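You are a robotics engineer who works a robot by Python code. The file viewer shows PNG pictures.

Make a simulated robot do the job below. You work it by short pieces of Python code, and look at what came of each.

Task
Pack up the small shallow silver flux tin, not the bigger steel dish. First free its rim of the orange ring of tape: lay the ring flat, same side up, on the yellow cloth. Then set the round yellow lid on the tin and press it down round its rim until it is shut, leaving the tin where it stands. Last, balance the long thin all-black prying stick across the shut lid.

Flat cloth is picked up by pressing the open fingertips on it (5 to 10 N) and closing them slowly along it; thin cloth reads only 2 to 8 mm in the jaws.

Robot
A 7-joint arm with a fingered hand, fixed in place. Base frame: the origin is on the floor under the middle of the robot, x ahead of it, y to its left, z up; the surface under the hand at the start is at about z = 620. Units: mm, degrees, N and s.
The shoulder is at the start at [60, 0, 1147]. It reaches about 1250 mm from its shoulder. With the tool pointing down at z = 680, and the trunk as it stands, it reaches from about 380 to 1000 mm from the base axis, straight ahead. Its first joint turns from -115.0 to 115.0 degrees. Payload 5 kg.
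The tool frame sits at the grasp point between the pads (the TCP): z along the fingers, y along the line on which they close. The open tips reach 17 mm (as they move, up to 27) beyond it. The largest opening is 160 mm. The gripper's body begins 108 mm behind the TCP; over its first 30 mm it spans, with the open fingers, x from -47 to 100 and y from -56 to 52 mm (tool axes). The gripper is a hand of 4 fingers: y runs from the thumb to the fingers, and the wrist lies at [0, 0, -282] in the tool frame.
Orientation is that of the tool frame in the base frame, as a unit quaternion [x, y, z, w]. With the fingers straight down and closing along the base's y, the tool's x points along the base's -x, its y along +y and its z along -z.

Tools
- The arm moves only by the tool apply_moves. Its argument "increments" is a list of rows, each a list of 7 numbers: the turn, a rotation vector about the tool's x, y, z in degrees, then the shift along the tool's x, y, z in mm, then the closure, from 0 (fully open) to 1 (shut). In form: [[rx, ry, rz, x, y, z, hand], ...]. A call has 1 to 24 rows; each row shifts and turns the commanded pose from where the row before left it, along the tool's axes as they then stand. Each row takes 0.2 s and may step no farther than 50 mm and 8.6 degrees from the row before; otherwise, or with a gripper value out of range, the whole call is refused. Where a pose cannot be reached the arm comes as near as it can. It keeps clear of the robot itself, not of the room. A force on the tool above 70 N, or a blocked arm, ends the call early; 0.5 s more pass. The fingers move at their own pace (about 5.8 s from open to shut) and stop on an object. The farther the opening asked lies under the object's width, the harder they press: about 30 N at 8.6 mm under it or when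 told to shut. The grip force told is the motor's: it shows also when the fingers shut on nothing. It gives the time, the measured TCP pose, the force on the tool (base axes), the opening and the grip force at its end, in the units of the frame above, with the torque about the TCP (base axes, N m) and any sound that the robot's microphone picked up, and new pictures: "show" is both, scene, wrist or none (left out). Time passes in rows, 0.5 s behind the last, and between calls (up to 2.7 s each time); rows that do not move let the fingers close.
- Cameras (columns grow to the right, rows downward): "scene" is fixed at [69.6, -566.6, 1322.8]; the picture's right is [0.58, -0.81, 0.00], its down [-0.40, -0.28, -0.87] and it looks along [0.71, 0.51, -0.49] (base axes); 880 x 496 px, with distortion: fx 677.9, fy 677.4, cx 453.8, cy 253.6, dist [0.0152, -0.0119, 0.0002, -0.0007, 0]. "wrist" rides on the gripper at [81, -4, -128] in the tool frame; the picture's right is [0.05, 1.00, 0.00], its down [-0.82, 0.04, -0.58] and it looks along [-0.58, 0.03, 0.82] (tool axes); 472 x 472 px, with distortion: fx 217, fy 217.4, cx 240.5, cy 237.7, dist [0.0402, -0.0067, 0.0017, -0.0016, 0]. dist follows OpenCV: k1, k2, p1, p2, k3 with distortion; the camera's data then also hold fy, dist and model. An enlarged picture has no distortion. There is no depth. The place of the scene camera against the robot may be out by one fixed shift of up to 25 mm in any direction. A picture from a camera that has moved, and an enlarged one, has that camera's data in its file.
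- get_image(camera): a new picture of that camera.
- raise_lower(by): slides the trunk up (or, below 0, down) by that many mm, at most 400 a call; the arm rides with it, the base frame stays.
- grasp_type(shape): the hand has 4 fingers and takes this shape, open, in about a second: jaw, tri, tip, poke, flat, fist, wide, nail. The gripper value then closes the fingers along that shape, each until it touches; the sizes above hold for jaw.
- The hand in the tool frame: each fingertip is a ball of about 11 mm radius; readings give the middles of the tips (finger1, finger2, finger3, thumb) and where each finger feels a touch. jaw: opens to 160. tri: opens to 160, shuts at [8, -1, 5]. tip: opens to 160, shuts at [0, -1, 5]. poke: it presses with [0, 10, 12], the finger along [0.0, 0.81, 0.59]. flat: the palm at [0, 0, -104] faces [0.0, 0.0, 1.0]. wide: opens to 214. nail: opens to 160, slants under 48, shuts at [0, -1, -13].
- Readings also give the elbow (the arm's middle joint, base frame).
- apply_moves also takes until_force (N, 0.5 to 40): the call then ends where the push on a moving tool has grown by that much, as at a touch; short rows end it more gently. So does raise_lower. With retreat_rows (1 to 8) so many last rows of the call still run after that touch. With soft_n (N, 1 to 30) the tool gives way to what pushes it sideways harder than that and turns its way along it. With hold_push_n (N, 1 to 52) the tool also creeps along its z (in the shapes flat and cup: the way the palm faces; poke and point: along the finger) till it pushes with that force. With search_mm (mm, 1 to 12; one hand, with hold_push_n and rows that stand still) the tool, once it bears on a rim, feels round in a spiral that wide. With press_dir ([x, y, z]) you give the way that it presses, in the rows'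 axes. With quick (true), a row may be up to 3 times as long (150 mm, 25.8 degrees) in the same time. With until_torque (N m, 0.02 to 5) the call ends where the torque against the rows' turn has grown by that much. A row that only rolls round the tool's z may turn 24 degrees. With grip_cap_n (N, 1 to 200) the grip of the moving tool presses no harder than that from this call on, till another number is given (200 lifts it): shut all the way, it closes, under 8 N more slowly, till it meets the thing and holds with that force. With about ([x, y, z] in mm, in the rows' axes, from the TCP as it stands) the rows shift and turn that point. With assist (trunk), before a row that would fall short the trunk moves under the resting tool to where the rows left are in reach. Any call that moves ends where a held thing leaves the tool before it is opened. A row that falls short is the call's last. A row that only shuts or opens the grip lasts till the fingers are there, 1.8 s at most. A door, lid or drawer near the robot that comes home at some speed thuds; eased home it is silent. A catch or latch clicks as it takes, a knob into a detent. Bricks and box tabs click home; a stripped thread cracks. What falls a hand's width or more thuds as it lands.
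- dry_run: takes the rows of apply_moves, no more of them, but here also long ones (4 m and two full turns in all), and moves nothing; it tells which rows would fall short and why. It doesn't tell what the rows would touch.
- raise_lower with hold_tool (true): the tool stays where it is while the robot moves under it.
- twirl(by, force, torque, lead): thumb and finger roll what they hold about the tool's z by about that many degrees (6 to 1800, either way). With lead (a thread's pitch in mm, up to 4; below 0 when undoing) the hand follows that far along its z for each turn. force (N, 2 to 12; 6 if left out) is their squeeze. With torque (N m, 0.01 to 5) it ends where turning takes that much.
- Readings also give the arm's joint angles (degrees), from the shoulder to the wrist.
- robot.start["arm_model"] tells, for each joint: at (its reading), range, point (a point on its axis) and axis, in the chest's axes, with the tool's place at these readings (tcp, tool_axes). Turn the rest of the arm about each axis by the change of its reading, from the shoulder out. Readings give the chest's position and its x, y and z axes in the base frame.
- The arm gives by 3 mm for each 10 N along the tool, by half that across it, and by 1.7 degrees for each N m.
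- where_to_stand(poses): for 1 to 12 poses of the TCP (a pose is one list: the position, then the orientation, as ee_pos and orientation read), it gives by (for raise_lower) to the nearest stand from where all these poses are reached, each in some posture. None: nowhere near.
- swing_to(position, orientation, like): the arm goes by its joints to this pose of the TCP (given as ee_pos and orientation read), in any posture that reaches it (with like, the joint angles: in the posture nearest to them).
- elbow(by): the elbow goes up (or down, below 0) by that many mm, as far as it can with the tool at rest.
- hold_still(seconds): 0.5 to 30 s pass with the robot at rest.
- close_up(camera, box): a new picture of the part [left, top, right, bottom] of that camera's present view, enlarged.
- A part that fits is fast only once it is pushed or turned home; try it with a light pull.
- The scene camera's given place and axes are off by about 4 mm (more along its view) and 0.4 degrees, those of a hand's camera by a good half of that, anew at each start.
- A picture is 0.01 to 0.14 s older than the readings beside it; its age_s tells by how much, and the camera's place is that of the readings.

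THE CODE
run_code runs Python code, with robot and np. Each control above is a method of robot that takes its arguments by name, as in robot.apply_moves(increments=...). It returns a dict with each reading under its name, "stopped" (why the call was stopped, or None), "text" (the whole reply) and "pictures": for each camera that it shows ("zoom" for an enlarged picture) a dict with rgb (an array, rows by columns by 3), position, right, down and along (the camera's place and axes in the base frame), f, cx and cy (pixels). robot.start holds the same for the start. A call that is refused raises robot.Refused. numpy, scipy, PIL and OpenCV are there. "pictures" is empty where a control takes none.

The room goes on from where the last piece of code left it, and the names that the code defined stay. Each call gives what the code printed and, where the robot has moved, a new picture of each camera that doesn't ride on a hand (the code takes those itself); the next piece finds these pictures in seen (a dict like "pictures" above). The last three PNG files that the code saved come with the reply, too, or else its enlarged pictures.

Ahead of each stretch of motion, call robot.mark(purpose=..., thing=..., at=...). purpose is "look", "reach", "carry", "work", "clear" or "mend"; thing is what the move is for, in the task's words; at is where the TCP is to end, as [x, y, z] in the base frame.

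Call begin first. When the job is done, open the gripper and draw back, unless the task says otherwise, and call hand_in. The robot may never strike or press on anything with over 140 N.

Request:
begin()

```text
The code runs in /workdir/runs/start0.
t: 0.0
ee_pos: [557.7, -478.7, 997.2]
orientation: [0.0, 1.0, -0.001, 0.0]
force: [0.5, 0.0, -0.1]
moment: [0.01, 0.0, 0.02]
gripper_width: 160.2
grasp_force: 0.1
shape: jaw
fingertips: [[30.4, 89.8, 6.7], [0.9, 90.0, 6.5], [-29.8, 89.9, 6.9], [-0.2, -91.7, 3.8]]
joint angles: [59.3, 34.6, 21.3, 96.9, -15.3, 51.4, -121.9]
elbow: [236.0, -266.0, 1533.9]
trunk travel left (down, up): [-502.0, 488.0]
chest position: [0.4, -1.1, 1145.5]
chest axes: [[1.0, 0.0002, -0.0001], [-0.0002, 1.0, 0.0001], [0.0001, -0.0001, 1.0]]
at 0 s; pictures: scene
```

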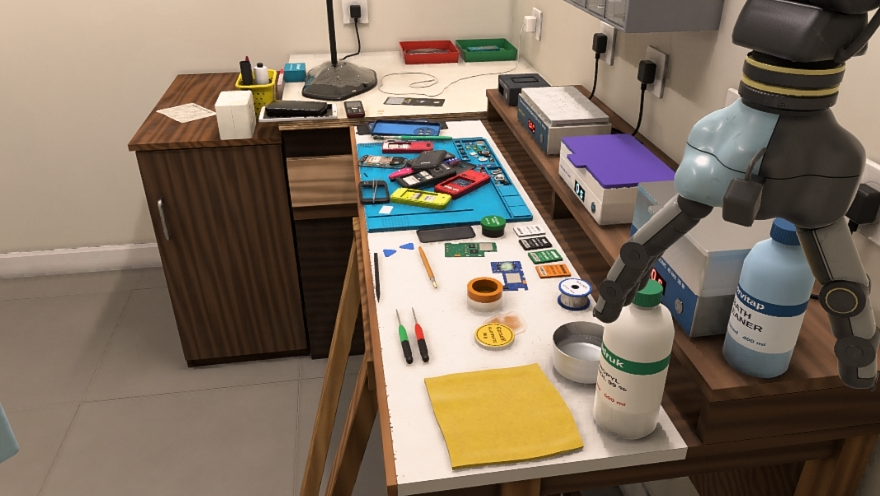

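```python
print(robot.start.keys())
for k,v in robot.start.items():
    if k not in ('pictures','text'): print(k,v)
p=robot.start['pictures']
for k in p: print(k,{a:b for a,b in p[k].items() if a!='rgb'})
z=robot.close_up(camera='scene',box=[430,250,570,360])
print({a:b for a,b in z['pictures']['zoom'].items() if a!='rgb'}, z['pictures']['zoom']['rgb'].shape)
z2=robot.close_up(camera='scene',box=[340,225,460,325])
w=robot.get_image(camera='wrist')
print(w['text'])
from PIL import Image
Image.fromarray(z['pictures']['zoom']['rgb']).save('a.png')
Image.fromarray(z2['pictures']['zoom']['rgb']).save('b.png')
Image.fromarray(w['pictures']['wrist']['rgb']).save('c.png')
```

```text
dict_keys(['stopped', 'text', 't', 'ee_pos', 'orientation', 'force', 'moment', 'gripper_width', 'grasp_force', 'shape', 'fingertips', 'joint angles', 'elbow', 'trunk travel left (down, up)', 'chest position', 'chest axes', 'pictures', 'arm_model'])
stopped None
t 0.0
ee_pos [557.7, -478.7, 997.2]
orientation [0.0, 1.0, -0.001, 0.0]
force [0.5, 0.0, -0.1]
moment [0.01, 0.0, 0.02]
gripper_width 160.2
grasp_force 0.1
shape jaw
fingertips [[30.4, 89.8, 6.7], [0.9, 90.0, 6.5], [-29.8, 89.9, 6.9], [-0.2, -91.7, 3.8]]
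joint angles [59.3, 34.6, 21.3, 96.9, -15.3, 51.4, -121.9]
elbow [236.0, -266.0, 1533.9]
trunk travel left (down, up) [-502.0, 488.0]
chest position [0.4, -1.1, 1145.5]
chest axes [[1.0, 0.0002, -0.0001], [-0.0002, 1.0, 0.0001], [0.0001, -0.0001, 1.0]]
arm_model {'at': [59.35, 34.64, 21.28, 96.87, -15.31, 51.38, -121.89], 'range': [[-112.0, 112.0], [-18.0, 155.0], [-147.0, 147.0], [2.0, 147.0], [-164.0, 164.0], [-115.0, 115.0], [-172.0, 172.0]], 'point': [[59.9, 0.2, -99.9], [59.9, 0.2, 0.1], [103.3, -73.0, 123.3], [234.9, -264.4, 388.0], [348.8, -348.6, 328.5], [556.7, -478.0, 133.0], [556.7, -478.0, 63.0]], 'axis': [[0.0001, -0.0001, -1.0], [0.8603, 0.5099, 0.0], [0.2897, -0.4888, 0.8229], [0.6494, 0.732, 0.2062], [0.6634, -0.4128, -0.6241], [0.5282, 0.8491, -0.0001], [0.0, -0.0001, -1.0]], 'slides': [False, False, False, False, False, False, False], 'tcp': [556.7, -478.0, -148.8], 'tool_axes': [[-1.0, -0.0001, 0.0], [-0.0001, 1.0, -0.0001], [0.0, -0.0001, -1.0]]}
scene {'position': array([  69.6, -566.6, 1322.8]), 'right': array([ 0.5809, -0.814 ,  0.    ]), 'down': array([-0.399 , -0.2848, -0.8716]), 'along': array([ 0.7095,  0.5063, -0.4902]), 'f': 677.9, 'cx': 453.8, 'cy': 253.6, 'fy': 677.4, 'dist': array([ 0.0152, -0.0119,  0.0002, -0.0007,  0.    ]), 'model': 'radial', 'age_s': 0.101}
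wrist {'position': array([ 476.2, -482. , 1125.9]), 'right': array([-5.140e-02,  9.986e-01,  1.000e-04]), 'down': array([0.8164, 0.042 , 0.576 ]), 'along': array([ 0.5752,  0.0296, -0.8174]), 'f': 217.0, 'cx': 240.5, 'cy': 237.7, 'fy': 217.4, 'dist': array([ 0.0402, -0.0067,  0.0017, -0.0016,  0.    ]), 'model': 'radial', 'age_s': 0.072}
{'position': array([  69.6, -566.6, 1322.8]), 'right': array([ 0.5809, -0.814 ,  0.    ]), 'down': array([-0.399 , -0.2848, -0.8716]), 'along': array([ 0.7095,  0.5063, -0.4902]), 'f': 3064.1, 'cx': 231.0, 'cy': 16.2, 'age_s': 0.101} (497, 880, 3)
taken
at 0 s; pictures: a.png, b.png, c.png
```

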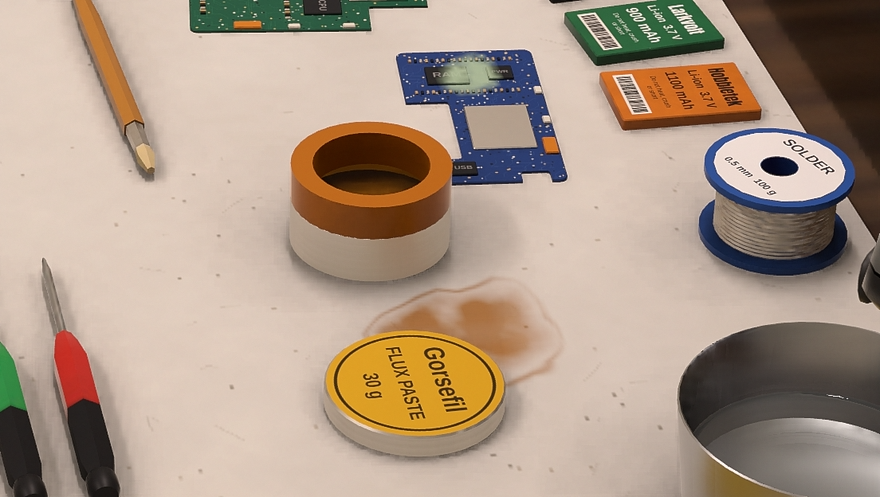

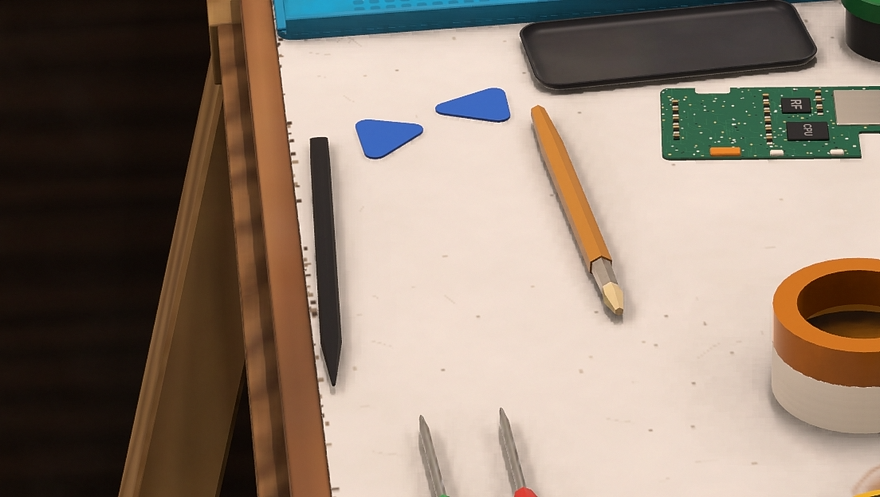

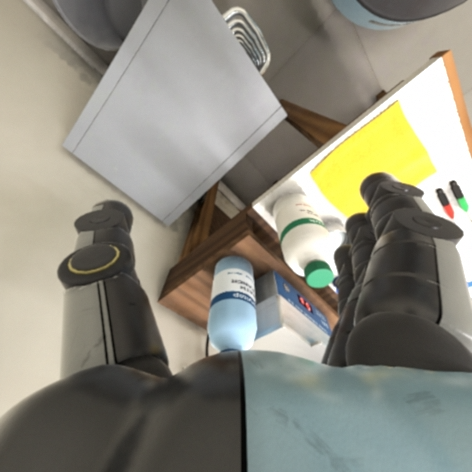

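```python
import cv2
from scipy.spatial.transform import Rotation as Rot
from scipy.optimize import least_squares
def ray(p,u,v):
    f=p['f'];fy=p.get('fy',f)
    if 'dist' in p and p['dist'] is not None:
        K=np.array([[f,0,p['cx']],[0,fy,p['cy']],[0,0,1.]])
        x,y=cv2.undistortPoints(np.array([[[u,v]]],float),K,np.array(p['dist'],float))[0,0]
    else: x,y=(u-p['cx'])/f,(v-p['cy'])/fy
    d=x*np.array(p['right'])+y*np.array(p['down'])+np.array(p['along'])
    return np.array(p['position'],float),d/np.linalg.norm(d)
def onz(p,u,v,z):
    o,d=ray(p,u,v);return o+d*(z-o[2])/d[2]
def proj(p,X):
    X=np.atleast_2d(np.array(X,float))-p['position']
    c=np.stack([X@p['right'],X@p['down'],X@p['along']],1)
    f=p['f'];fy=p.get('fy',f)
    K=np.array([[f,0,p['cx']],[0,fy,p['cy']],[0,0,1.]])
    d=np.array(p['dist'],float) if p.get('dist') is not None else np.zeros(5)
    return cv2.projectPoints(c,np.zeros(3),np.zeros(3),K,d)[0][:,0]
def tri(*obs):
    A=np.zeros((3,3));b=np.zeros(3);rs=[]
    for p,u,v in obs:
        o,d=ray(p,u,v);M=np.eye(3)-np.outer(d,d);A+=M;b+=M@o;rs.append((M,o))
    X=np.linalg.solve(A,b)
    return X,[round(float(np.linalg.norm(M@(X-o))),1) for M,o in rs]
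def save(p,n): Image.fromarray(p['rgb'] if isinstance(p,dict) else p).save(n)
def zoom(cam,box,n=None):
    p=robot.close_up(camera=cam,box=[int(round(b)) for b in box])['pictures']['zoom']
    if n: save(p,n)
    return p
np.set_printoptions(precision=2,suppress=True)
S0=robot.start['pictures']['scene'];W0=w['pictures']['wrist']
Za=z['pictures']['zoom'];Zb=z2['pictures']['zoom']
Zw=zoom('wrist',[290,40,472,230],'a.png')
Zs=zoom('scene',[380,290,700,496],'b.png')
print(Zw['rgb'].shape,Zs['rgb'].shape)
```

```text
(472, 472, 3) (497, 880, 3)
at 0 s; pictures: a.png, b.png
```

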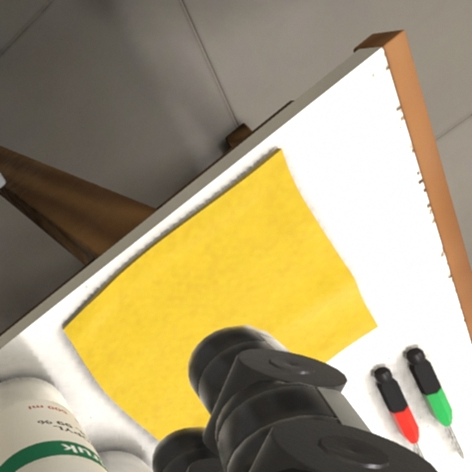

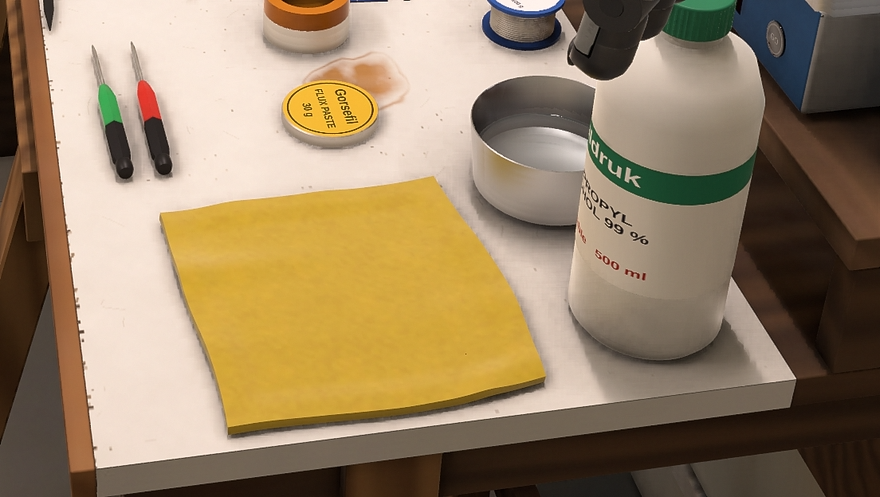

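```python
for n,a,b in [('cloth nl',(229,428),(280,148)),('cloth nr',(545,377),(63,328)),('cloth fl',(160,213),(377,326)),('table nl',(96,468),(383,47)),('green/black',(113,124),(431,393)),('red/black',(152,120),(400,410))]:
    print(n,*tri((Zs,*a),(Zw,*b)))
print(tri((S0,647,285),(W0,319,274)))
print(tri((S0,687,446),(W0,253,206)))
for zt in (740,750,760):
    print(zt,'lid',onz(Za,414,384,zt+7),'tape',onz(Za,371,160,zt+35),'stick',onz(Zb,319,139,zt+3),onz(Zb,334,385,zt+2))
```

```text
cloth nl [ 485.8  -268.95  776.27] [1.0, 1.0]
cloth nr [ 585.84 -368.21  784.93] [1.4, 1.4]
cloth fl [ 577.75 -161.27  778.7 ] [3.6, 3.6]
table nl [ 440.77 -230.96  767.33] [1.4, 1.4]
green/black [623.01 -93.74 776.27] [4.8, 4.8]
red/black [ 635.14 -111.48  779.62] [4.6, 4.6]
(array([ 611.56, -402.92,  985.92]), [2.0, 2.0])
(array([ 647.61, -455.94,  786.65]), [4.5, 4.5])
740 lid [ 743.63 -156.64  747.  ] tape [809.47 -96.53 775.  ] stick [831.29 144.67 743.  ] [716.91  38.25 742.  ]
750 lid [ 731.93 -163.76  757.  ] tape [ 795.96 -105.11  785.  ] stick [818.15 132.4  753.  ] [705.76  27.83 752.  ]
760 lid [ 720.22 -170.88  767.  ] tape [ 782.45 -113.69  795.  ] stick [805.01 120.13 763.  ] [694.62  17.42 762.  ]
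at 0 s; pictures: none, as the robot has not moved
```

```python
def pose(r): return np.array(r['ee_pos'],float),Rot.from_quat(r['orientation'])
def tips(r):
    P,R=pose(r);return P+R.apply(np.array(r['fingertips']))
T=tips(robot.start);print(T)
Zh=zoom('scene',[570,220,880,400])
im=Zh['rgb'].copy()
for t in T:
    u=proj(Zh,t)[0];r=Zh['f']*11/((t-Zh['position'])@Zh['along'])
    cv2.circle(im,tuple(int(round(a)) for a in u),int(r),(255,0,0),1)
save(im,'a.png')
im=cv2.resize(W0['rgb'],None,fx=2,fy=2,interpolation=cv2.INTER_CUBIC)
for t in T:
    u=proj(W0,t)[0]*2+.5;r=2*W0['f']*11/((t-W0['position'])@W0['along'])
    cv2.circle(im,tuple(int(round(a)) for a in u),int(r),(255,0,0),1)
save(im,'b.png')
print('bottle base',onz(Zs,647,305,778))
print(robot.start['text'])
```

```text
[[ 527.3  -388.91  990.32]
 [ 556.8  -388.71  990.52]
 [ 587.5  -388.81  990.12]
 [ 557.9  -570.41  993.58]]
bottle base [ 662.56 -385.95  778.  ]
t: 0.0
ee_pos: [557.7, -478.7, 997.2]
orientation: [0.0, 1.0, -0.001, 0.0]
force: [0.5, 0.0, -0.1]
moment: [0.01, 0.0, 0.02]
gripper_width: 160.2
grasp_force: 0.1
shape: jaw
fingertips: [[30.4, 89.8, 6.7], [0.9, 90.0, 6.5], [-29.8, 89.9, 6.9], [-0.2, -91.7, 3.8]]
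joint angles: [59.3, 34.6, 21.3, 96.9, -15.3, 51.4, -121.9]
elbow: [236.0, -266.0, 1533.9]
trunk travel left (down, up): [-502.0, 488.0]
chest position: [0.4, -1.1, 1145.5]
chest axes: [[1.0, 0.0002, -0.0001], [-0.0002, 1.0, 0.0001], [0.0001, -0.0001, 1.0]]
at 0 s; pictures: a.png, b.png
```

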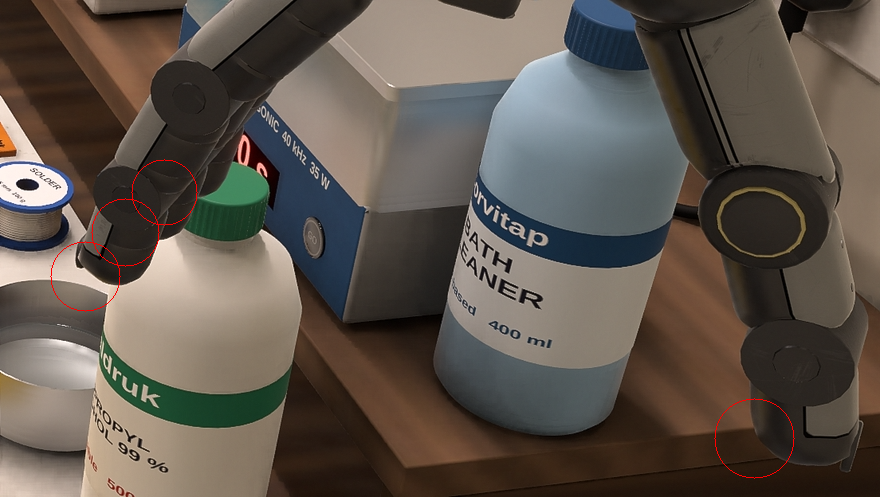

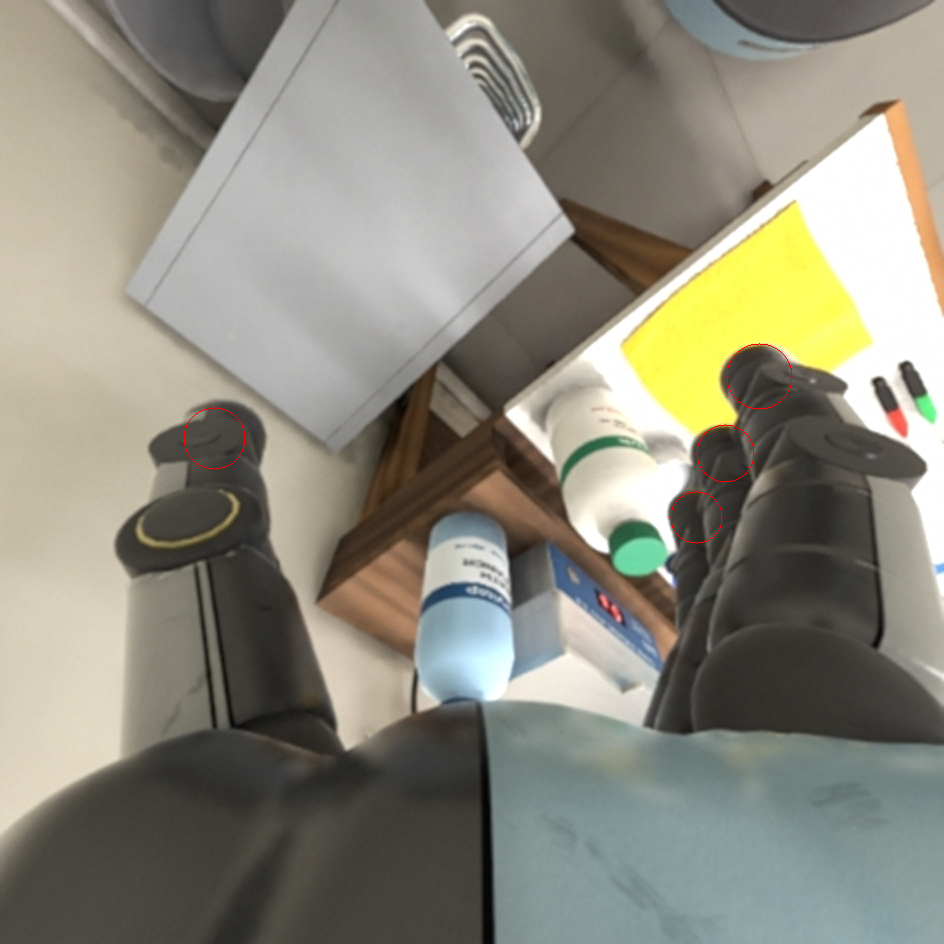

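```python
def sh(p,d):
    q=dict(p);q['position']=np.array(p['position'])+d;return q
pairs=[((229,428),(280,148),3),((545,377),(63,328),3),((160,213),(377,326),3),((96,468),(383,47),0),((113,124),(431,393),8),((152,120),(400,410),8)]
def res(x):
    d=x[:3];zt=x[3];r=[]
    for a,b,h in pairs:
        r+=list((onz(sh(Zs,d),*a,zt+h)-onz(Zw,*b,zt+h))[:2]/2)
    r+=list((proj(sh(Zh,d),T[0])[0]-[116,250])*.3)
    r+=list((proj(sh(Zh,d),T[3])[0]-[797,420])*.15)
    r+=list(d/15)
    return r
s=least_squares(res,[0,0,0,778]);print(s.x,np.round(s.fun,1))
D=s.x[:3];zt=s.x[3]
print('lid',onz(sh(Za,D),414,384,zt+7),'tape',onz(sh(Za,D),371,164,zt+35),'stick',onz(sh(Zb,D),319,139,zt+3),onz(sh(Zb,D),334,385,zt+2))
print('bottle',onz(sh(Zs,D),647,305,zt),tri((sh(Zh,D),227,183),(W0,319,277)))
print('cloth',[onz(sh(Zs,D),*a,zt+3) for a in [(229,428),(545,377),(433,177),(160,213)]])
print('dish',onz(sh(Zs,D),548,180,zt))
```

```text
[  4.78   8.16 -17.72 760.34] [ 0.7  0.   0.6 -0.3  1.2  0.8 -0.5  0.1 -0.6  2.   0.   1.5 -1.9 -1.8
  1.1 -2.   0.3  0.5 -1.2]
lid [ 703.86 -175.58  767.34] tape [ 760.87 -122.32  795.34] stick [786.06 106.14 763.34] [679.26   6.77 762.34]
bottle [ 667.28 -377.81  760.34] (array([ 654.28, -381.88,  944.85]), [0.4, 0.4])
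cloth [array([ 487.4 , -262.23,  763.34]), array([ 593.97, -360.11,  763.34]), array([ 689.24, -249.12,  763.34]), array([ 583.24, -150.49,  763.34])]
dish [ 725.55 -297.8   760.34]
at 0 s; pictures: none, as the robot has not moved
```

```python
R0=Rot.from_quat([0,1,0,0])
def Ryaw(a): return Rot.from_euler('z',a,degrees=True)*R0
def clo(w): return float(np.clip(1-w/160,0,1))
last=robot.start; hand=0.0
def plan(wps,R1=None,h1=None,step=40,rstep=7,start=None,ease=True,n=None,hfrac=(0,1)):
    P0,Ra=start if start is not None else pose(last)
    R1=Ra if R1 is None else R1
    h1=hand if h1 is None else h1
    pts=np.array([P0]+[np.array(w,float) for w in wps])
    for _ in range(3):
        if len(pts)>2:
            q=[pts[0]]
            for i in range(len(pts)-1):
                if i>0:q.append(.75*pts[i]+.25*pts[i+1])
                if i<len(pts)-2:q.append(.25*pts[i]+.75*pts[i+1])
            pts=np.array(q+[pts[-1]])
    s=np.r_[0,np.cumsum(np.linalg.norm(np.diff(pts,axis=0),axis=1))]
    rv=(Ra.inv()*R1).as_rotvec()
    k=1.35 if ease else 1
    if n is None: n=int(max(1,np.ceil(k*s[-1]/step),np.ceil(k*np.degrees(np.linalg.norm(rv))/rstep)))
    rows=[];P,R=P0,Ra
    for i in range(1,n+1):
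        t=i/n;u=(.35*t+.65*(3*t*t-2*t**3)) if ease else t
        Pn=np.array([np.interp(u*s[-1],s,pts[:,j]) for j in range(3)]);Rn=Ra*Rot.from_rotvec(rv*u)
        th=np.clip((t-hfrac[0])/(hfrac[1]-hfrac[0]),0,1)
        rows.append([float(a) for a in [*np.degrees((R.inv()*Rn).as_rotvec()),*R.inv().apply(Pn-P),hand+(h1-hand)*th]])
        P,R=Pn,Rn
    return rows
def run(rows,**k):
    global last,hand
    last=robot.apply_moves(increments=rows,**k);hand=rows[-1][6]
    print(last['text']);return last
rows=plan([[585,-300,1010],[700,-180,900]],Ryaw(40),clo(85),step=45)
print(len(rows),robot.dry_run(increments=rows)['text'])
print(robot.where_to_stand(poses=[[*p,*Ryaw(40).as_quat()] for p in ([761,-122,790],[588,-255,775],[704,-176,775],[733,56,770])])['text'])
```

```text
12 every row is in reach
fingertips at the last pose, as now bent (base frame): [[618.0, -130.0, 894.0], [641.0, -110.0, 894.0], [664.0, -91.0, 894.0], [758.0, -250.0, 897.0]]
by: 0.0
at 0 s; pictures: scene
```

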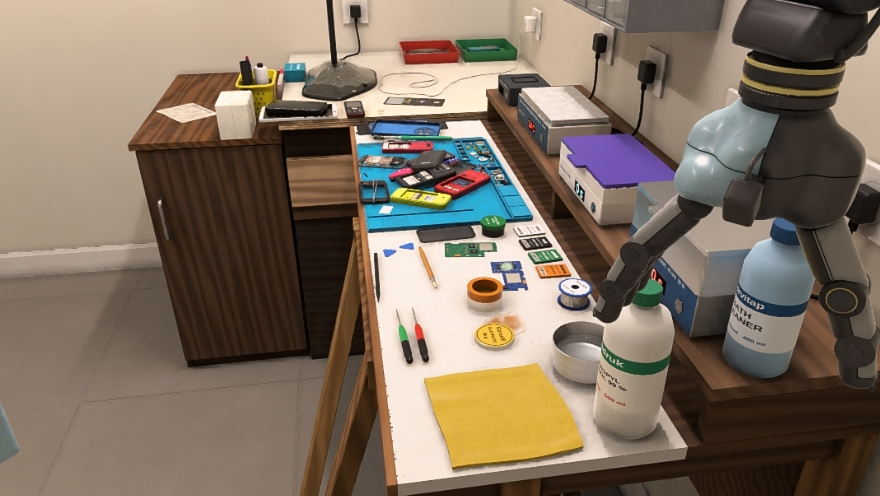

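```python
Ztin0=zoom('scene',[440,265,530,320]);Zlid0=zoom('scene',[450,310,540,360]);Zst0=zoom('scene',[330,245,430,310])
robot.mark(purpose='reach',thing='orange ring of tape',at=[761,-122,793])
last=robot.grasp_type(shape='tip');print(last['text'])
run(plan([[590,-280,1015],[700,-180,900]],Ryaw(40),clo(85),step=45),show='both')
r1=last;W1=last['pictures']['wrist'];S1=last['pictures']['scene']
save(cv2.resize(W1['rgb'],None,fx=2,fy=2,interpolation=cv2.INTER_CUBIC),'a.png')
```

```text
t: 0.9
ee_pos: [557.6, -478.8, 997.2]
orientation: [0.0, 1.0, -0.001, 0.0]
force: [0.4, 1.4, 0.7]
moment: [0.0, 0.01, 0.02]
gripper_width: 160.2
grasp_force: 0.0
shape: tip
fingertips: [[29.3, 122.6, -14.3], [0.9, 90.0, 6.5], [-30.0, 122.9, -14.6], [-0.4, -93.2, 3.4]]
joint angles: [59.4, 34.6, 21.3, 96.9, -15.3, 51.4, -121.9]
elbow: [236.0, -266.0, 1533.9]
trunk travel left (down, up): [-502.0, 488.0]
chest position: [0.4, -1.1, 1145.5]
chest axes: [[1.0, -0.0001, -0.0001], [0.0001, 1.0, 0.0001], [0.0001, -0.0001, 1.0]]
t: 4.0
ee_pos: [700.5, -179.1, 900.3]
orientation: [-0.341, 0.94, 0.001, -0.001]
force: [-0.3, 0.6, -0.2]
moment: [-0.03, 0.01, 0.04]
gripper_width: 81.7
grasp_force: 0.0
shape: tip
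fingertips: [[30.1, 123.6, -13.2], [-0.1, 48.6, 5.6], [-30.3, 122.9, -13.2], [-0.2, -55.3, 3.8]]
joint angles: [36.8, 41.5, 28.4, 102.9, -27.5, 42.7, -123.7]
elbow: [360.3, -197.7, 1496.3]
joints allow a turn about the tool's z of: [360.0, -70.0]
trunk travel left (down, up): [-502.0, 488.0]
chest position: [0.6, -0.9, 1145.5]
chest axes: [[1.0, 0.0, -0.0003], [0.0, 1.0, 0.0], [0.0003, 0.0, 1.0]]
at 4 s; pictures: scene, a.png
```

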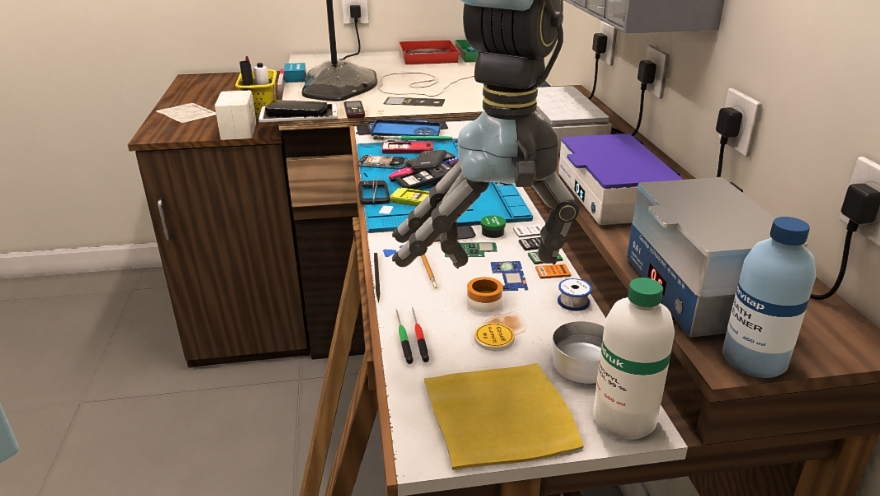

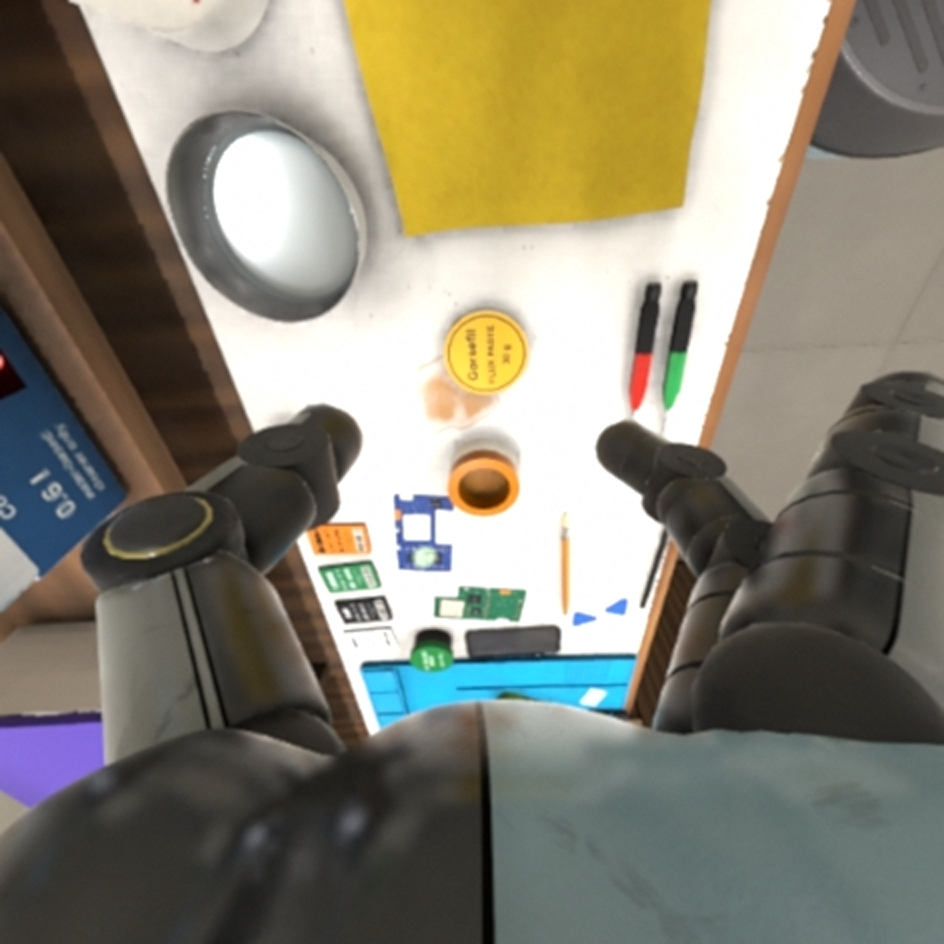

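```python
Zw1=zoom('wrist',[180,145,300,265])
def up(p,k=2): return cv2.resize(p['rgb'] if isinstance(p,dict) else p,None,fx=k,fy=k,interpolation=cv2.INTER_CUBIC)
save(up(Zw1),'a.png')
Zh1=zoom('scene',[385,195,595,315])
im=Zh1['rgb'].copy();T1=tips(r1)
def drawtips(im,p,T,k=1):
    for t in T:
        u=(proj(p,t)[0]+.5)*k-.5;r=k*p['f']*11/((t-p['position'])@p['along'])
        cv2.circle(im,tuple(int(round(a*16)) for a in u),int(r*16),(255,0,0),1,cv2.LINE_AA,4)
    return im
save(drawtips(im,sh(Zh1,D),T1),'b.png')
save(np.vstack([Ztin0['rgb'],Zlid0['rgb']]),'c.png')
```

```text
at 4 s; pictures: a.png, b.png, c.png
```

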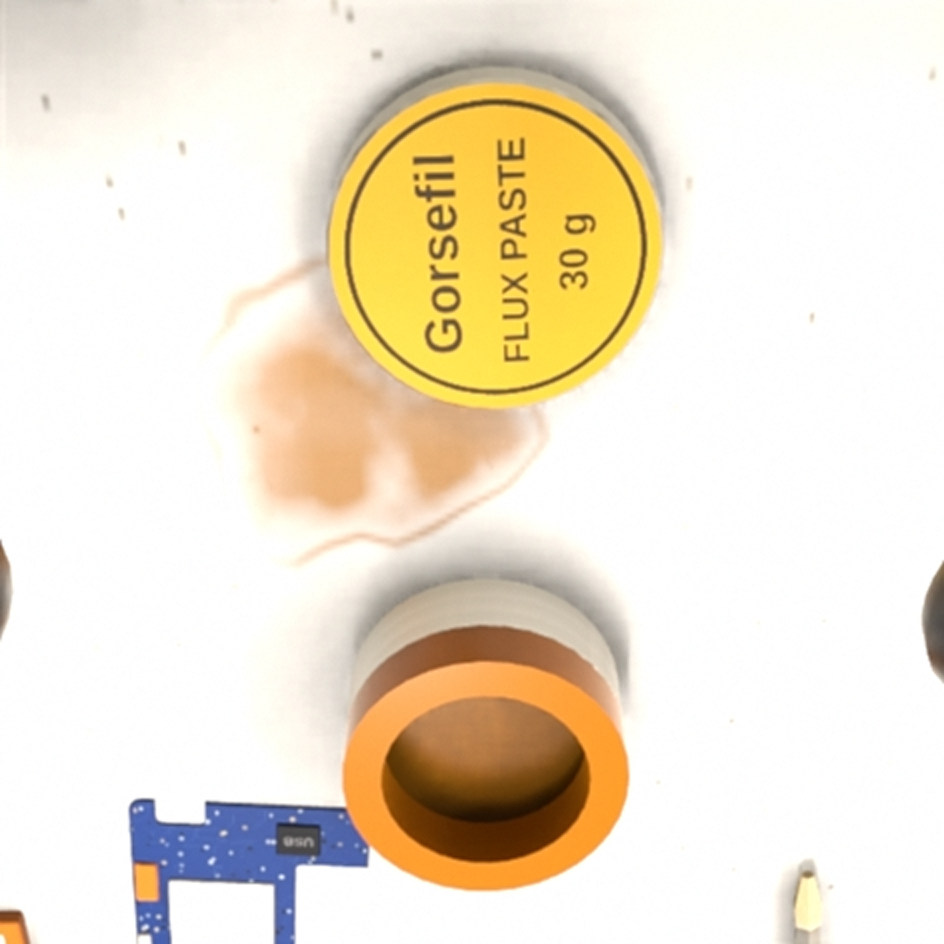

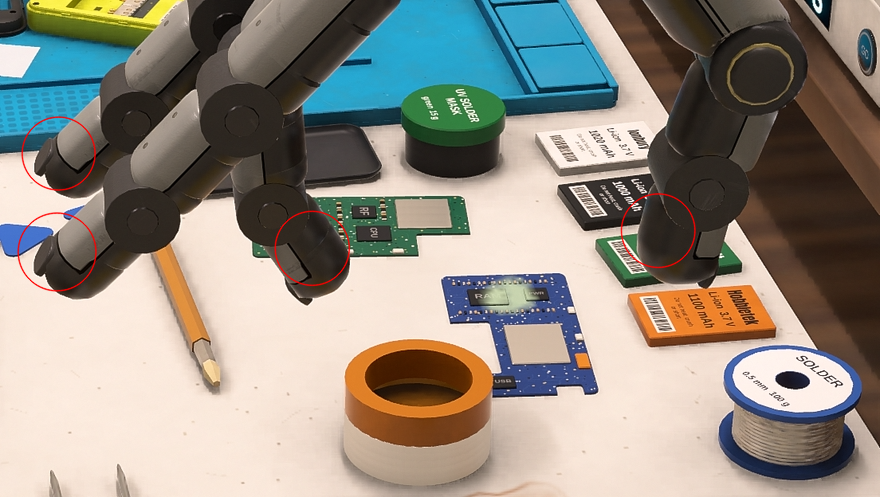

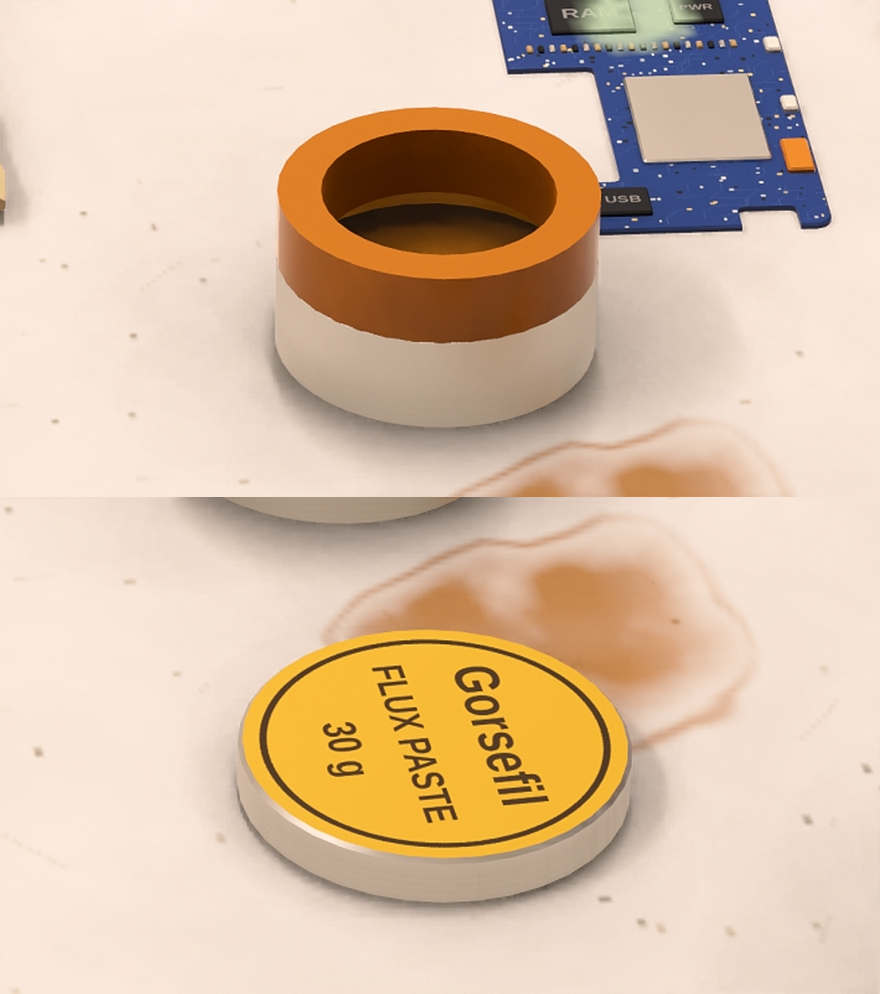

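```python
WT1=[zoom('wrist',[x,y,x+110,y+110]) for y in (40,140,235) for x in (100,195,290)]
ST1=[zoom('scene',[x,y,x+176,y+99]) for y in (225,310,395) for x in (360,500)]
E1=np.array([np.cos(np.radians(40)),np.sin(np.radians(40)),0]);E2=np.array([-E1[1],E1[0],0])
def topmap(ps,z,c=(700,-140),size=(440,440),res=0.5):
    nx,ny=int(size[0]/res),int(size[1]/res)
    jj,ii=np.meshgrid(np.arange(nx),np.arange(ny))
    f=lambda j,i:np.array([c[0],c[1],z])-np.multiply.outer((j-nx/2)*res,E2)-np.multiply.outer((i-ny/2)*res,E1)
    X=f(jj,ii).reshape(-1,3);out=np.zeros((ny,nx,3),np.uint8)
    for p in ps:
        Y=X-p['position'];d=Y@p['along']
        u=(p['f']*(Y@p['right'])/d+p['cx']).reshape(ny,nx).astype('f4');v=(p['f']*(Y@p['down'])/d+p['cy']).reshape(ny,nx).astype('f4')
        h,w_=p['rgb'].shape[:2];m=(u>0)&(v>0)&(u<w_-1)&(v<h-1)
        out[m]=cv2.remap(p['rgb'],u,v,cv2.INTER_LINEAR)[m]
    return out,f
A,fm=topmap(WT1,760);B,_=topmap([sh(p,D) for p in ST1],760)
save(A,'a.png');save(B,'b.png')
```

```text
at 4 s; pictures: a.png, b.png
```

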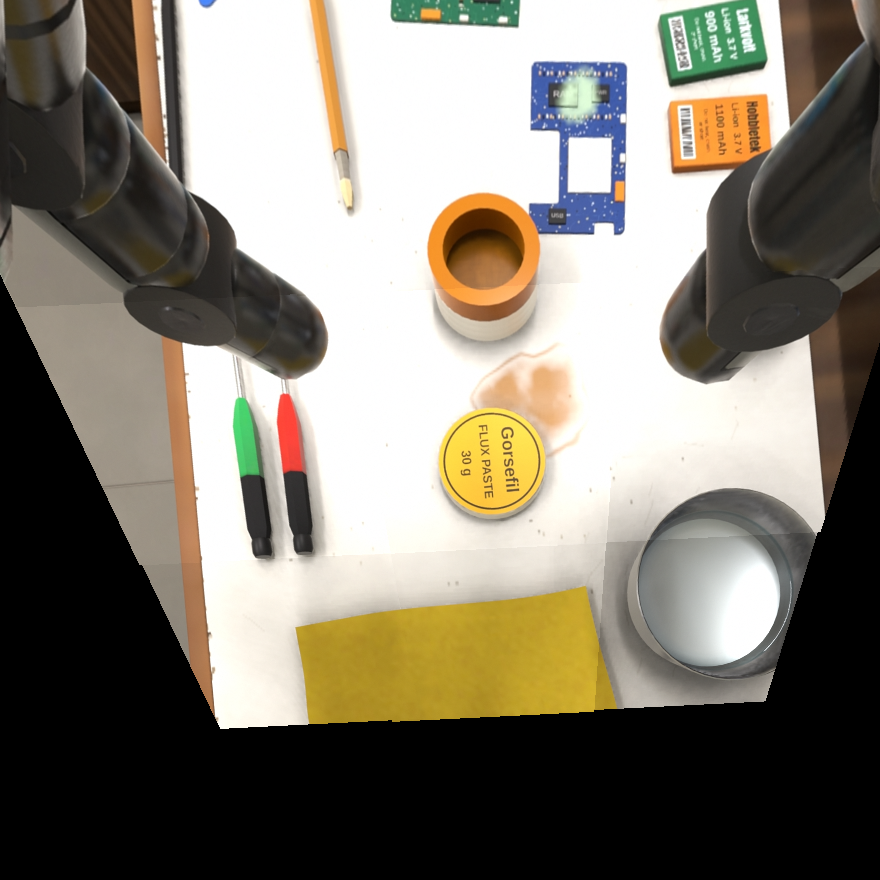

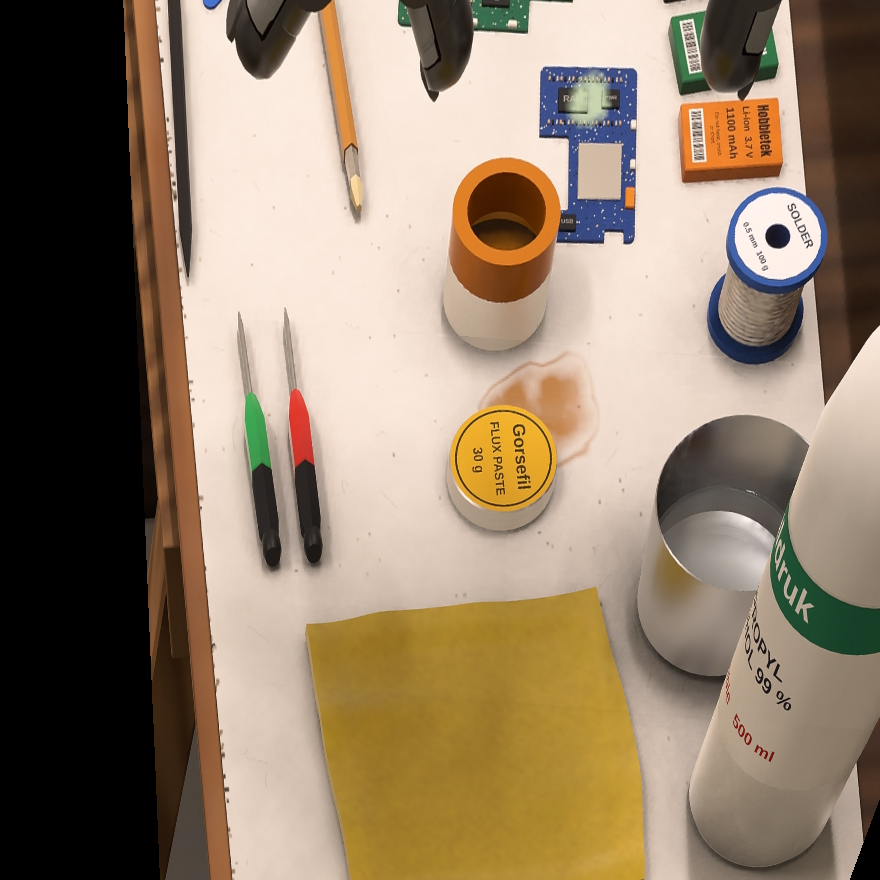

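```python
from scipy import ndimage as ndi
def specks(I,th=5):
    g=cv2.cvtColor(I,cv2.COLOR_RGB2GRAY).astype('f4')
    d=cv2.GaussianBlur(g,(0,0),3)-cv2.GaussianBlur(g,(0,0),1)
    ok=ndi.minimum_filter(cv2.medianBlur(I.min(2),7),15)>150
    m=(d==ndi.maximum_filter(d,7))&(d>th)&ok;out=[]
    for i,j in zip(*np.nonzero(m)):
        if min(i,j)<3 or i>d.shape[0]-4 or j>d.shape[1]-4: continue
        q=np.clip(d[i-2:i+3,j-2:j+3],0,None);c=ndi.center_of_mass(q);out.append((j-2+c[1],i-2+c[0]))
    return np.array(out)
sa,sb=specks(A),specks(B);print(len(sa),len(sb))
def pin(p):
    q={k:p[k] for k in('position','right','down','along','f','cx','cy')};return q
obs=[]
for a in sa:
    d=np.linalg.norm(sb-a-[9,8],axis=1);k=d.argmin()
    if d[k]<5:
        print(a,sb[k]-a)
        obs.append((('w',pin(W1),proj(pin(W1),fm(*a))[0]),('s',pin(S1),proj(sh(pin(S1),D),fm(*sb[k]))[0]),0,0.4))
for a,b,h in pairs: obs.append((('s',Zs,a),('w',Zw,b),h,1.5))
def cal(k,p,x=None):
    x=CAL if x is None else x
    q=dict(p);M=np.stack([p['right'],p['down'],p['along']],1);o=0 if k=='s' else 6
    q['position']=p['position']+(x[0:3] if k=='s' else M@x[6:9])
    M=M@Rot.from_rotvec(np.radians(x[o+3:o+6])).as_matrix()
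    q['right'],q['down'],q['along']=M.T;return q
extra=[]
def res(x):
    r=[]
    for a,b,h,sg in obs:
        r+=list((onz(cal(a[0],a[1],x),*a[2],x[12]+h)-onz(cal(b[0],b[1],x),*b[2],x[12]+h))[:2]/sg)
    r+=list((proj(cal('s',Zh,x),T[0])[0]-[116,250])*.3/2)
    for t,u in zip(T1,[(78,262),(316,262),(78,165),(676,245)]): r+=list((proj(cal('s',Zh1,x),t)[0]-u)*.3/2.5)
    r+=list(x[:3]/15)+list(x[3:6]/.3)+list(x[6:9]/[1.5,1.5,2.5])+list(x[9:12]/.17)
    for e in extra: r+=list(e(x))
    return r
s=least_squares(res,np.r_[D,np.zeros(9),760],loss='soft_l1');CAL=s.x;print(CAL,np.round(s.fun,1));print(np.sqrt(np.diag(np.linalg.inv(s.jac.T@s.jac))))
```

```text
70 75
[576.87  94.98] [10.01  3.77]
[379.83 208.8 ] [6.84 6.88]
[696.46 210.12] [10.55  9.86]
[402.27 219.11] [7.08 6.97]
[415.54 251.64] [7.42 7.62]
[390.77 282.4 ] [7.05 7.86]
[541.03 353.17] [10.01  8.77]
[754.35 378.92] [10.42 12.2 ]
[386.42 444.66] [ 6.92 10.02]
[610.37 468.25] [ 9.27 11.76]
[613.33 477.95] [ 9.36 11.87]
[432.04 486.65] [ 7.39 10.94]
[590.12 489.92] [ 9.13 11.81]
[630.91 501.7 ] [ 9.52 12.17]
[362.52 522.65] [ 6.51 10.78]
[538.53 530.9 ] [ 8.61 11.98]
[543.39 533.91] [ 8.71 12.07]
[584.44 535.53] [ 9.18 12.56]
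[561.17 536.72] [ 8.82 12.11]
[360.45 562.41] [ 6.53 11.43]
[448.3  583.29] [ 7.56 11.89]
[456.58 582.78] [ 7.67 11.64]
[ -5.85   7.71  -9.99   0.04   0.01  -0.19  -1.08   0.32  -7.26  -0.22
   0.12   0.06 758.37] [-2.8 -1.7  0.4  0.3  0.9  0.5  0.2 -0.   0.1  0.2  0.1  0.1 -2.   0.3
  0.8  0.1 -0.  -0.   0.1 -0.   0.   0.   0.1 -0.  -0.  -0.  -0.1  0.
 -0.  -0.2 -0.   0.  -0.1  0.1  0.1  0.4 -0.1 -0.   0.1  0.  -0.2 -0.2
 -0.5 -0.4  1.  -0.2  0.8 -0.2  1.2  0.1 -0.5 -0.4 -1.6  1.2 -0.8  0.7
  0.5  0.2  0.2 -0.1  1.7 -0.5  0.2 -0.2 -0.6 -0.4 -0.4  0.5 -0.7  0.1
  0.  -0.6 -0.7  0.2 -2.9 -1.3  0.7  0.4]
[3.17 2.6  2.64 0.1  0.17 0.1  1.32 1.27 2.21 0.19 0.15 0.14 2.53]
at 4 s; pictures: none, as the robot has not moved
```

```python
obs=[o for i,o in enumerate(obs) if i not in (0,6)]
for i in range(len(obs)-6,len(obs)):
    a,b,h,sg=obs[i];obs[i]=(a,b,h+(2 if h==3 else 0),2.5)
s=least_squares(res,CAL);CAL=s.x;print(CAL,np.round(s.fun[-34:],1))
def edgepts(p,c,r,z,a0=0,a1=360,wid=1.0,n=90,mode='grad',normal=None):
    # radial search around a predicted circle; returns pixels
    im=cv2.GaussianBlur(p['rgb'].astype('f4'),(0,0),0.8);out=[]
    for a in np.radians(np.linspace(a0,a1,n,endpoint=False)):
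        rr=r+np.linspace(-wid,wid,41)
        U=proj(p,np.c_[c[0]+rr*np.cos(a),c[1]+rr*np.sin(a),np.full(41,z)])
        if U.min()<1 or U[:,0].max()>im.shape[1]-2 or U[:,1].max()>im.shape[0]-2: continue
        v=np.stack([ndi.map_coordinates(im[...,k],[U[:,1],U[:,0]],order=1) for k in range(3)],1)
        g=np.linalg.norm(ndi.gaussian_filter1d(v,1.5,axis=0,order=1),axis=1) if mode=='grad' else -ndi.gaussian_filter1d(v.sum(1),2)
        k=g.argmax()
        if 0<k<40: out.append(U[k])
    return np.array(out)
def fitc(p,U,z):
    X=np.array([onz(p,*u,z)[:2] for u in U])
    c=np.linalg.lstsq(np.c_[2*X,np.ones(len(X))],(X**2).sum(1),rcond=None)[0]
    s=least_squares(lambda x:np.linalg.norm(X-x[:2],axis=1)-x[2],[c[0],c[1],np.sqrt(c[2]+c[0]**2+c[1]**2)],loss='cauchy',f_scale=.15)
    return s.x,float(np.median(abs(s.fun)))
def circ(p,U0,z,**k):
    x,_=fitc(p,U0,z);U=edgepts(p,x[:2],x[2],z,**k);x,e=fitc(p,U,z);return x,e,U
zt=CAL[12]
h=lambda L:[((a+.5)/2-.5,(b+.5)/2-.5) for a,b in L]
def fit2(views,z0):
    def f(x): return np.concatenate([np.linalg.norm(np.array([onz(p,*u,x[3])[:2] for u in U])-x[:2],axis=1)-x[2] for p,U in views])
    x0,_=fitc(*views[0],z0);s=least_squares(f,[*x0,z0],loss='soft_l1',f_scale=.2);return s.x,float(np.median(abs(s.fun)))
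pw=cal('w',Zw1);pt=cal('s',Ztin0);pl=cal('s',Zlid0)
a=circ(pw,h([(343,775),(486,661),(629,775),(486,890)]),zt+30);b=circ(pt,[(278,190),(438,107),(601,195),(440,279)],zt+30);Utape=(a[2],b[2])
print('tape top',a[:2],b[:2],fit2([(pw,a[2]),(pt,b[2])],zt+30))
a=circ(pw,h([(348,245),(496,101),(644,245),(496,392)]),zt+7,mode='dark');b=circ(pl,[(263,240),(430,144),(607,250),(440,348)],zt+7,mode='dark');Ulid=(a[2],b[2])
print('lid ring',a[:2],b[:2],fit2([(pw,a[2]),(pl,b[2])],zt+7))
print('tin base',fitc(pt,[(276,345),(300,385),(350,414),(435,427),(520,414),(570,386),(595,348)],zt),fitc(pw,h([(357,660),(400,607),(485,578),(570,607),(612,660)]),zt))
print('seam',fit2([(pt,[(280,272),(320,316),(380,337),(440,343),(520,331),(570,304),(597,270)]),(pw,h([(358,706),(410,647),(486,626),(560,646),(612,703)]))],zt+17))
print('lid base',fitc(pl,[(238,295),(270,350),(340,388),(445,405),(540,388),(600,350),(629,305)],zt))
```

```text
[ -4.72   7.87 -11.29   0.03  -0.01  -0.23  -1.54   0.93  -5.53  -0.08
   0.15   0.04 757.12] [ 0.2  0.1  0.2  0.1  0.4  0.4 -0.1 -0.1 -0.8  1.  -0.3  0.6  0.5 -0.
  0.  -0.5  1.6 -0.8  0.1 -0.5 -0.6 -0.7 -0.3  0.5 -0.8  0.1 -0.  -0.8
 -1.   0.6 -2.2 -0.4  0.9  0.2]
tape top (array([ 774.18, -108.54,   25.84]), 0.05248985361038905) (array([ 772.68, -109.23,   26.02]), 0.0341480954900657) (array([ 775.26, -107.57,   26.09,  785.19]), 0.0561581529144366)
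lid ring (array([ 707.83, -168.07,   23.87]), 0.017100075264160353) (array([ 707.9 , -168.2 ,   23.86]), 0.024141147301719457) (array([ 707.86, -168.13,   23.87,  764.12]), 0.04901018963250969)
tin base (array([ 774.6 , -107.61,   25.82]), 0.11476390972904582) (array([ 775.49, -107.11,   25.95]), 0.018025908291622983)
seam (array([ 775.85, -106.67,   25.54,  771.93]), 0.12517940806637284)
lid base (array([ 707.37, -168.08,   26.98]), 0.0382744588032935)
at 4 s; pictures: none, as the robot has not moved
```

```python
tin=np.array([775.3,-107.4,0])
robot.mark(purpose='reach',thing='orange ring of tape',at=list(tin+3*E2+[0,0,786]))
run(plan([tin+3*E2+[-8,-8,850],tin+3*E2+[0,0,818]],Ryaw(40),clo(76),step=35),show='both')
r2=last;W2=last['pictures']['wrist'];S2=last['pictures']['scene']
WT2=[zoom('wrist',[x,y,x+120,y+120]) for y in (10,120,230) for x in (80,180,280)]
Zw2=zoom('wrist',[170,135,310,275]);Zw2l=zoom('wrist',[190,35,320,165])
Zh2=zoom('scene',[415,235,565,320])
save(up(W2),'a.png');save(np.hstack([Zw2['rgb'],Zw2l['rgb']]),'b.png');save(drawtips(Zh2['rgb'].copy(),cal('s',Zh2),tips(r2)),'c.png')
```

```text
t: 5.8
ee_pos: [772.5, -104.4, 819.6]
orientation: [-0.345, 0.939, 0.0, 0.002]
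force: [-1.0, 0.2, 0.2]
moment: [-0.03, -0.01, 0.02]
gripper_width: 76.7
grasp_force: 0.0
shape: tip
fingertips: [[30.3, 122.9, -12.3], [-0.1, 48.6, 5.6], [-29.6, 121.9, -12.4], [0.8, -50.8, 4.4]]
joint angles: [25.8, 52.1, 25.1, 93.5, -30.5, 41.1, -116.2]
elbow: [443.7, -166.5, 1422.9]
joints allow a turn about the tool's z of: [350.0, -80.0]
trunk travel left (down, up): [-502.0, 488.0]
chest position: [0.2, -0.9, 1145.5]
chest axes: [[1.0, 0.0, 0.0001], [0.0, 1.0, 0.0], [-0.0001, 0.0, 1.0]]
at 6 s; pictures: scene, a.png, b.png, c.png
```

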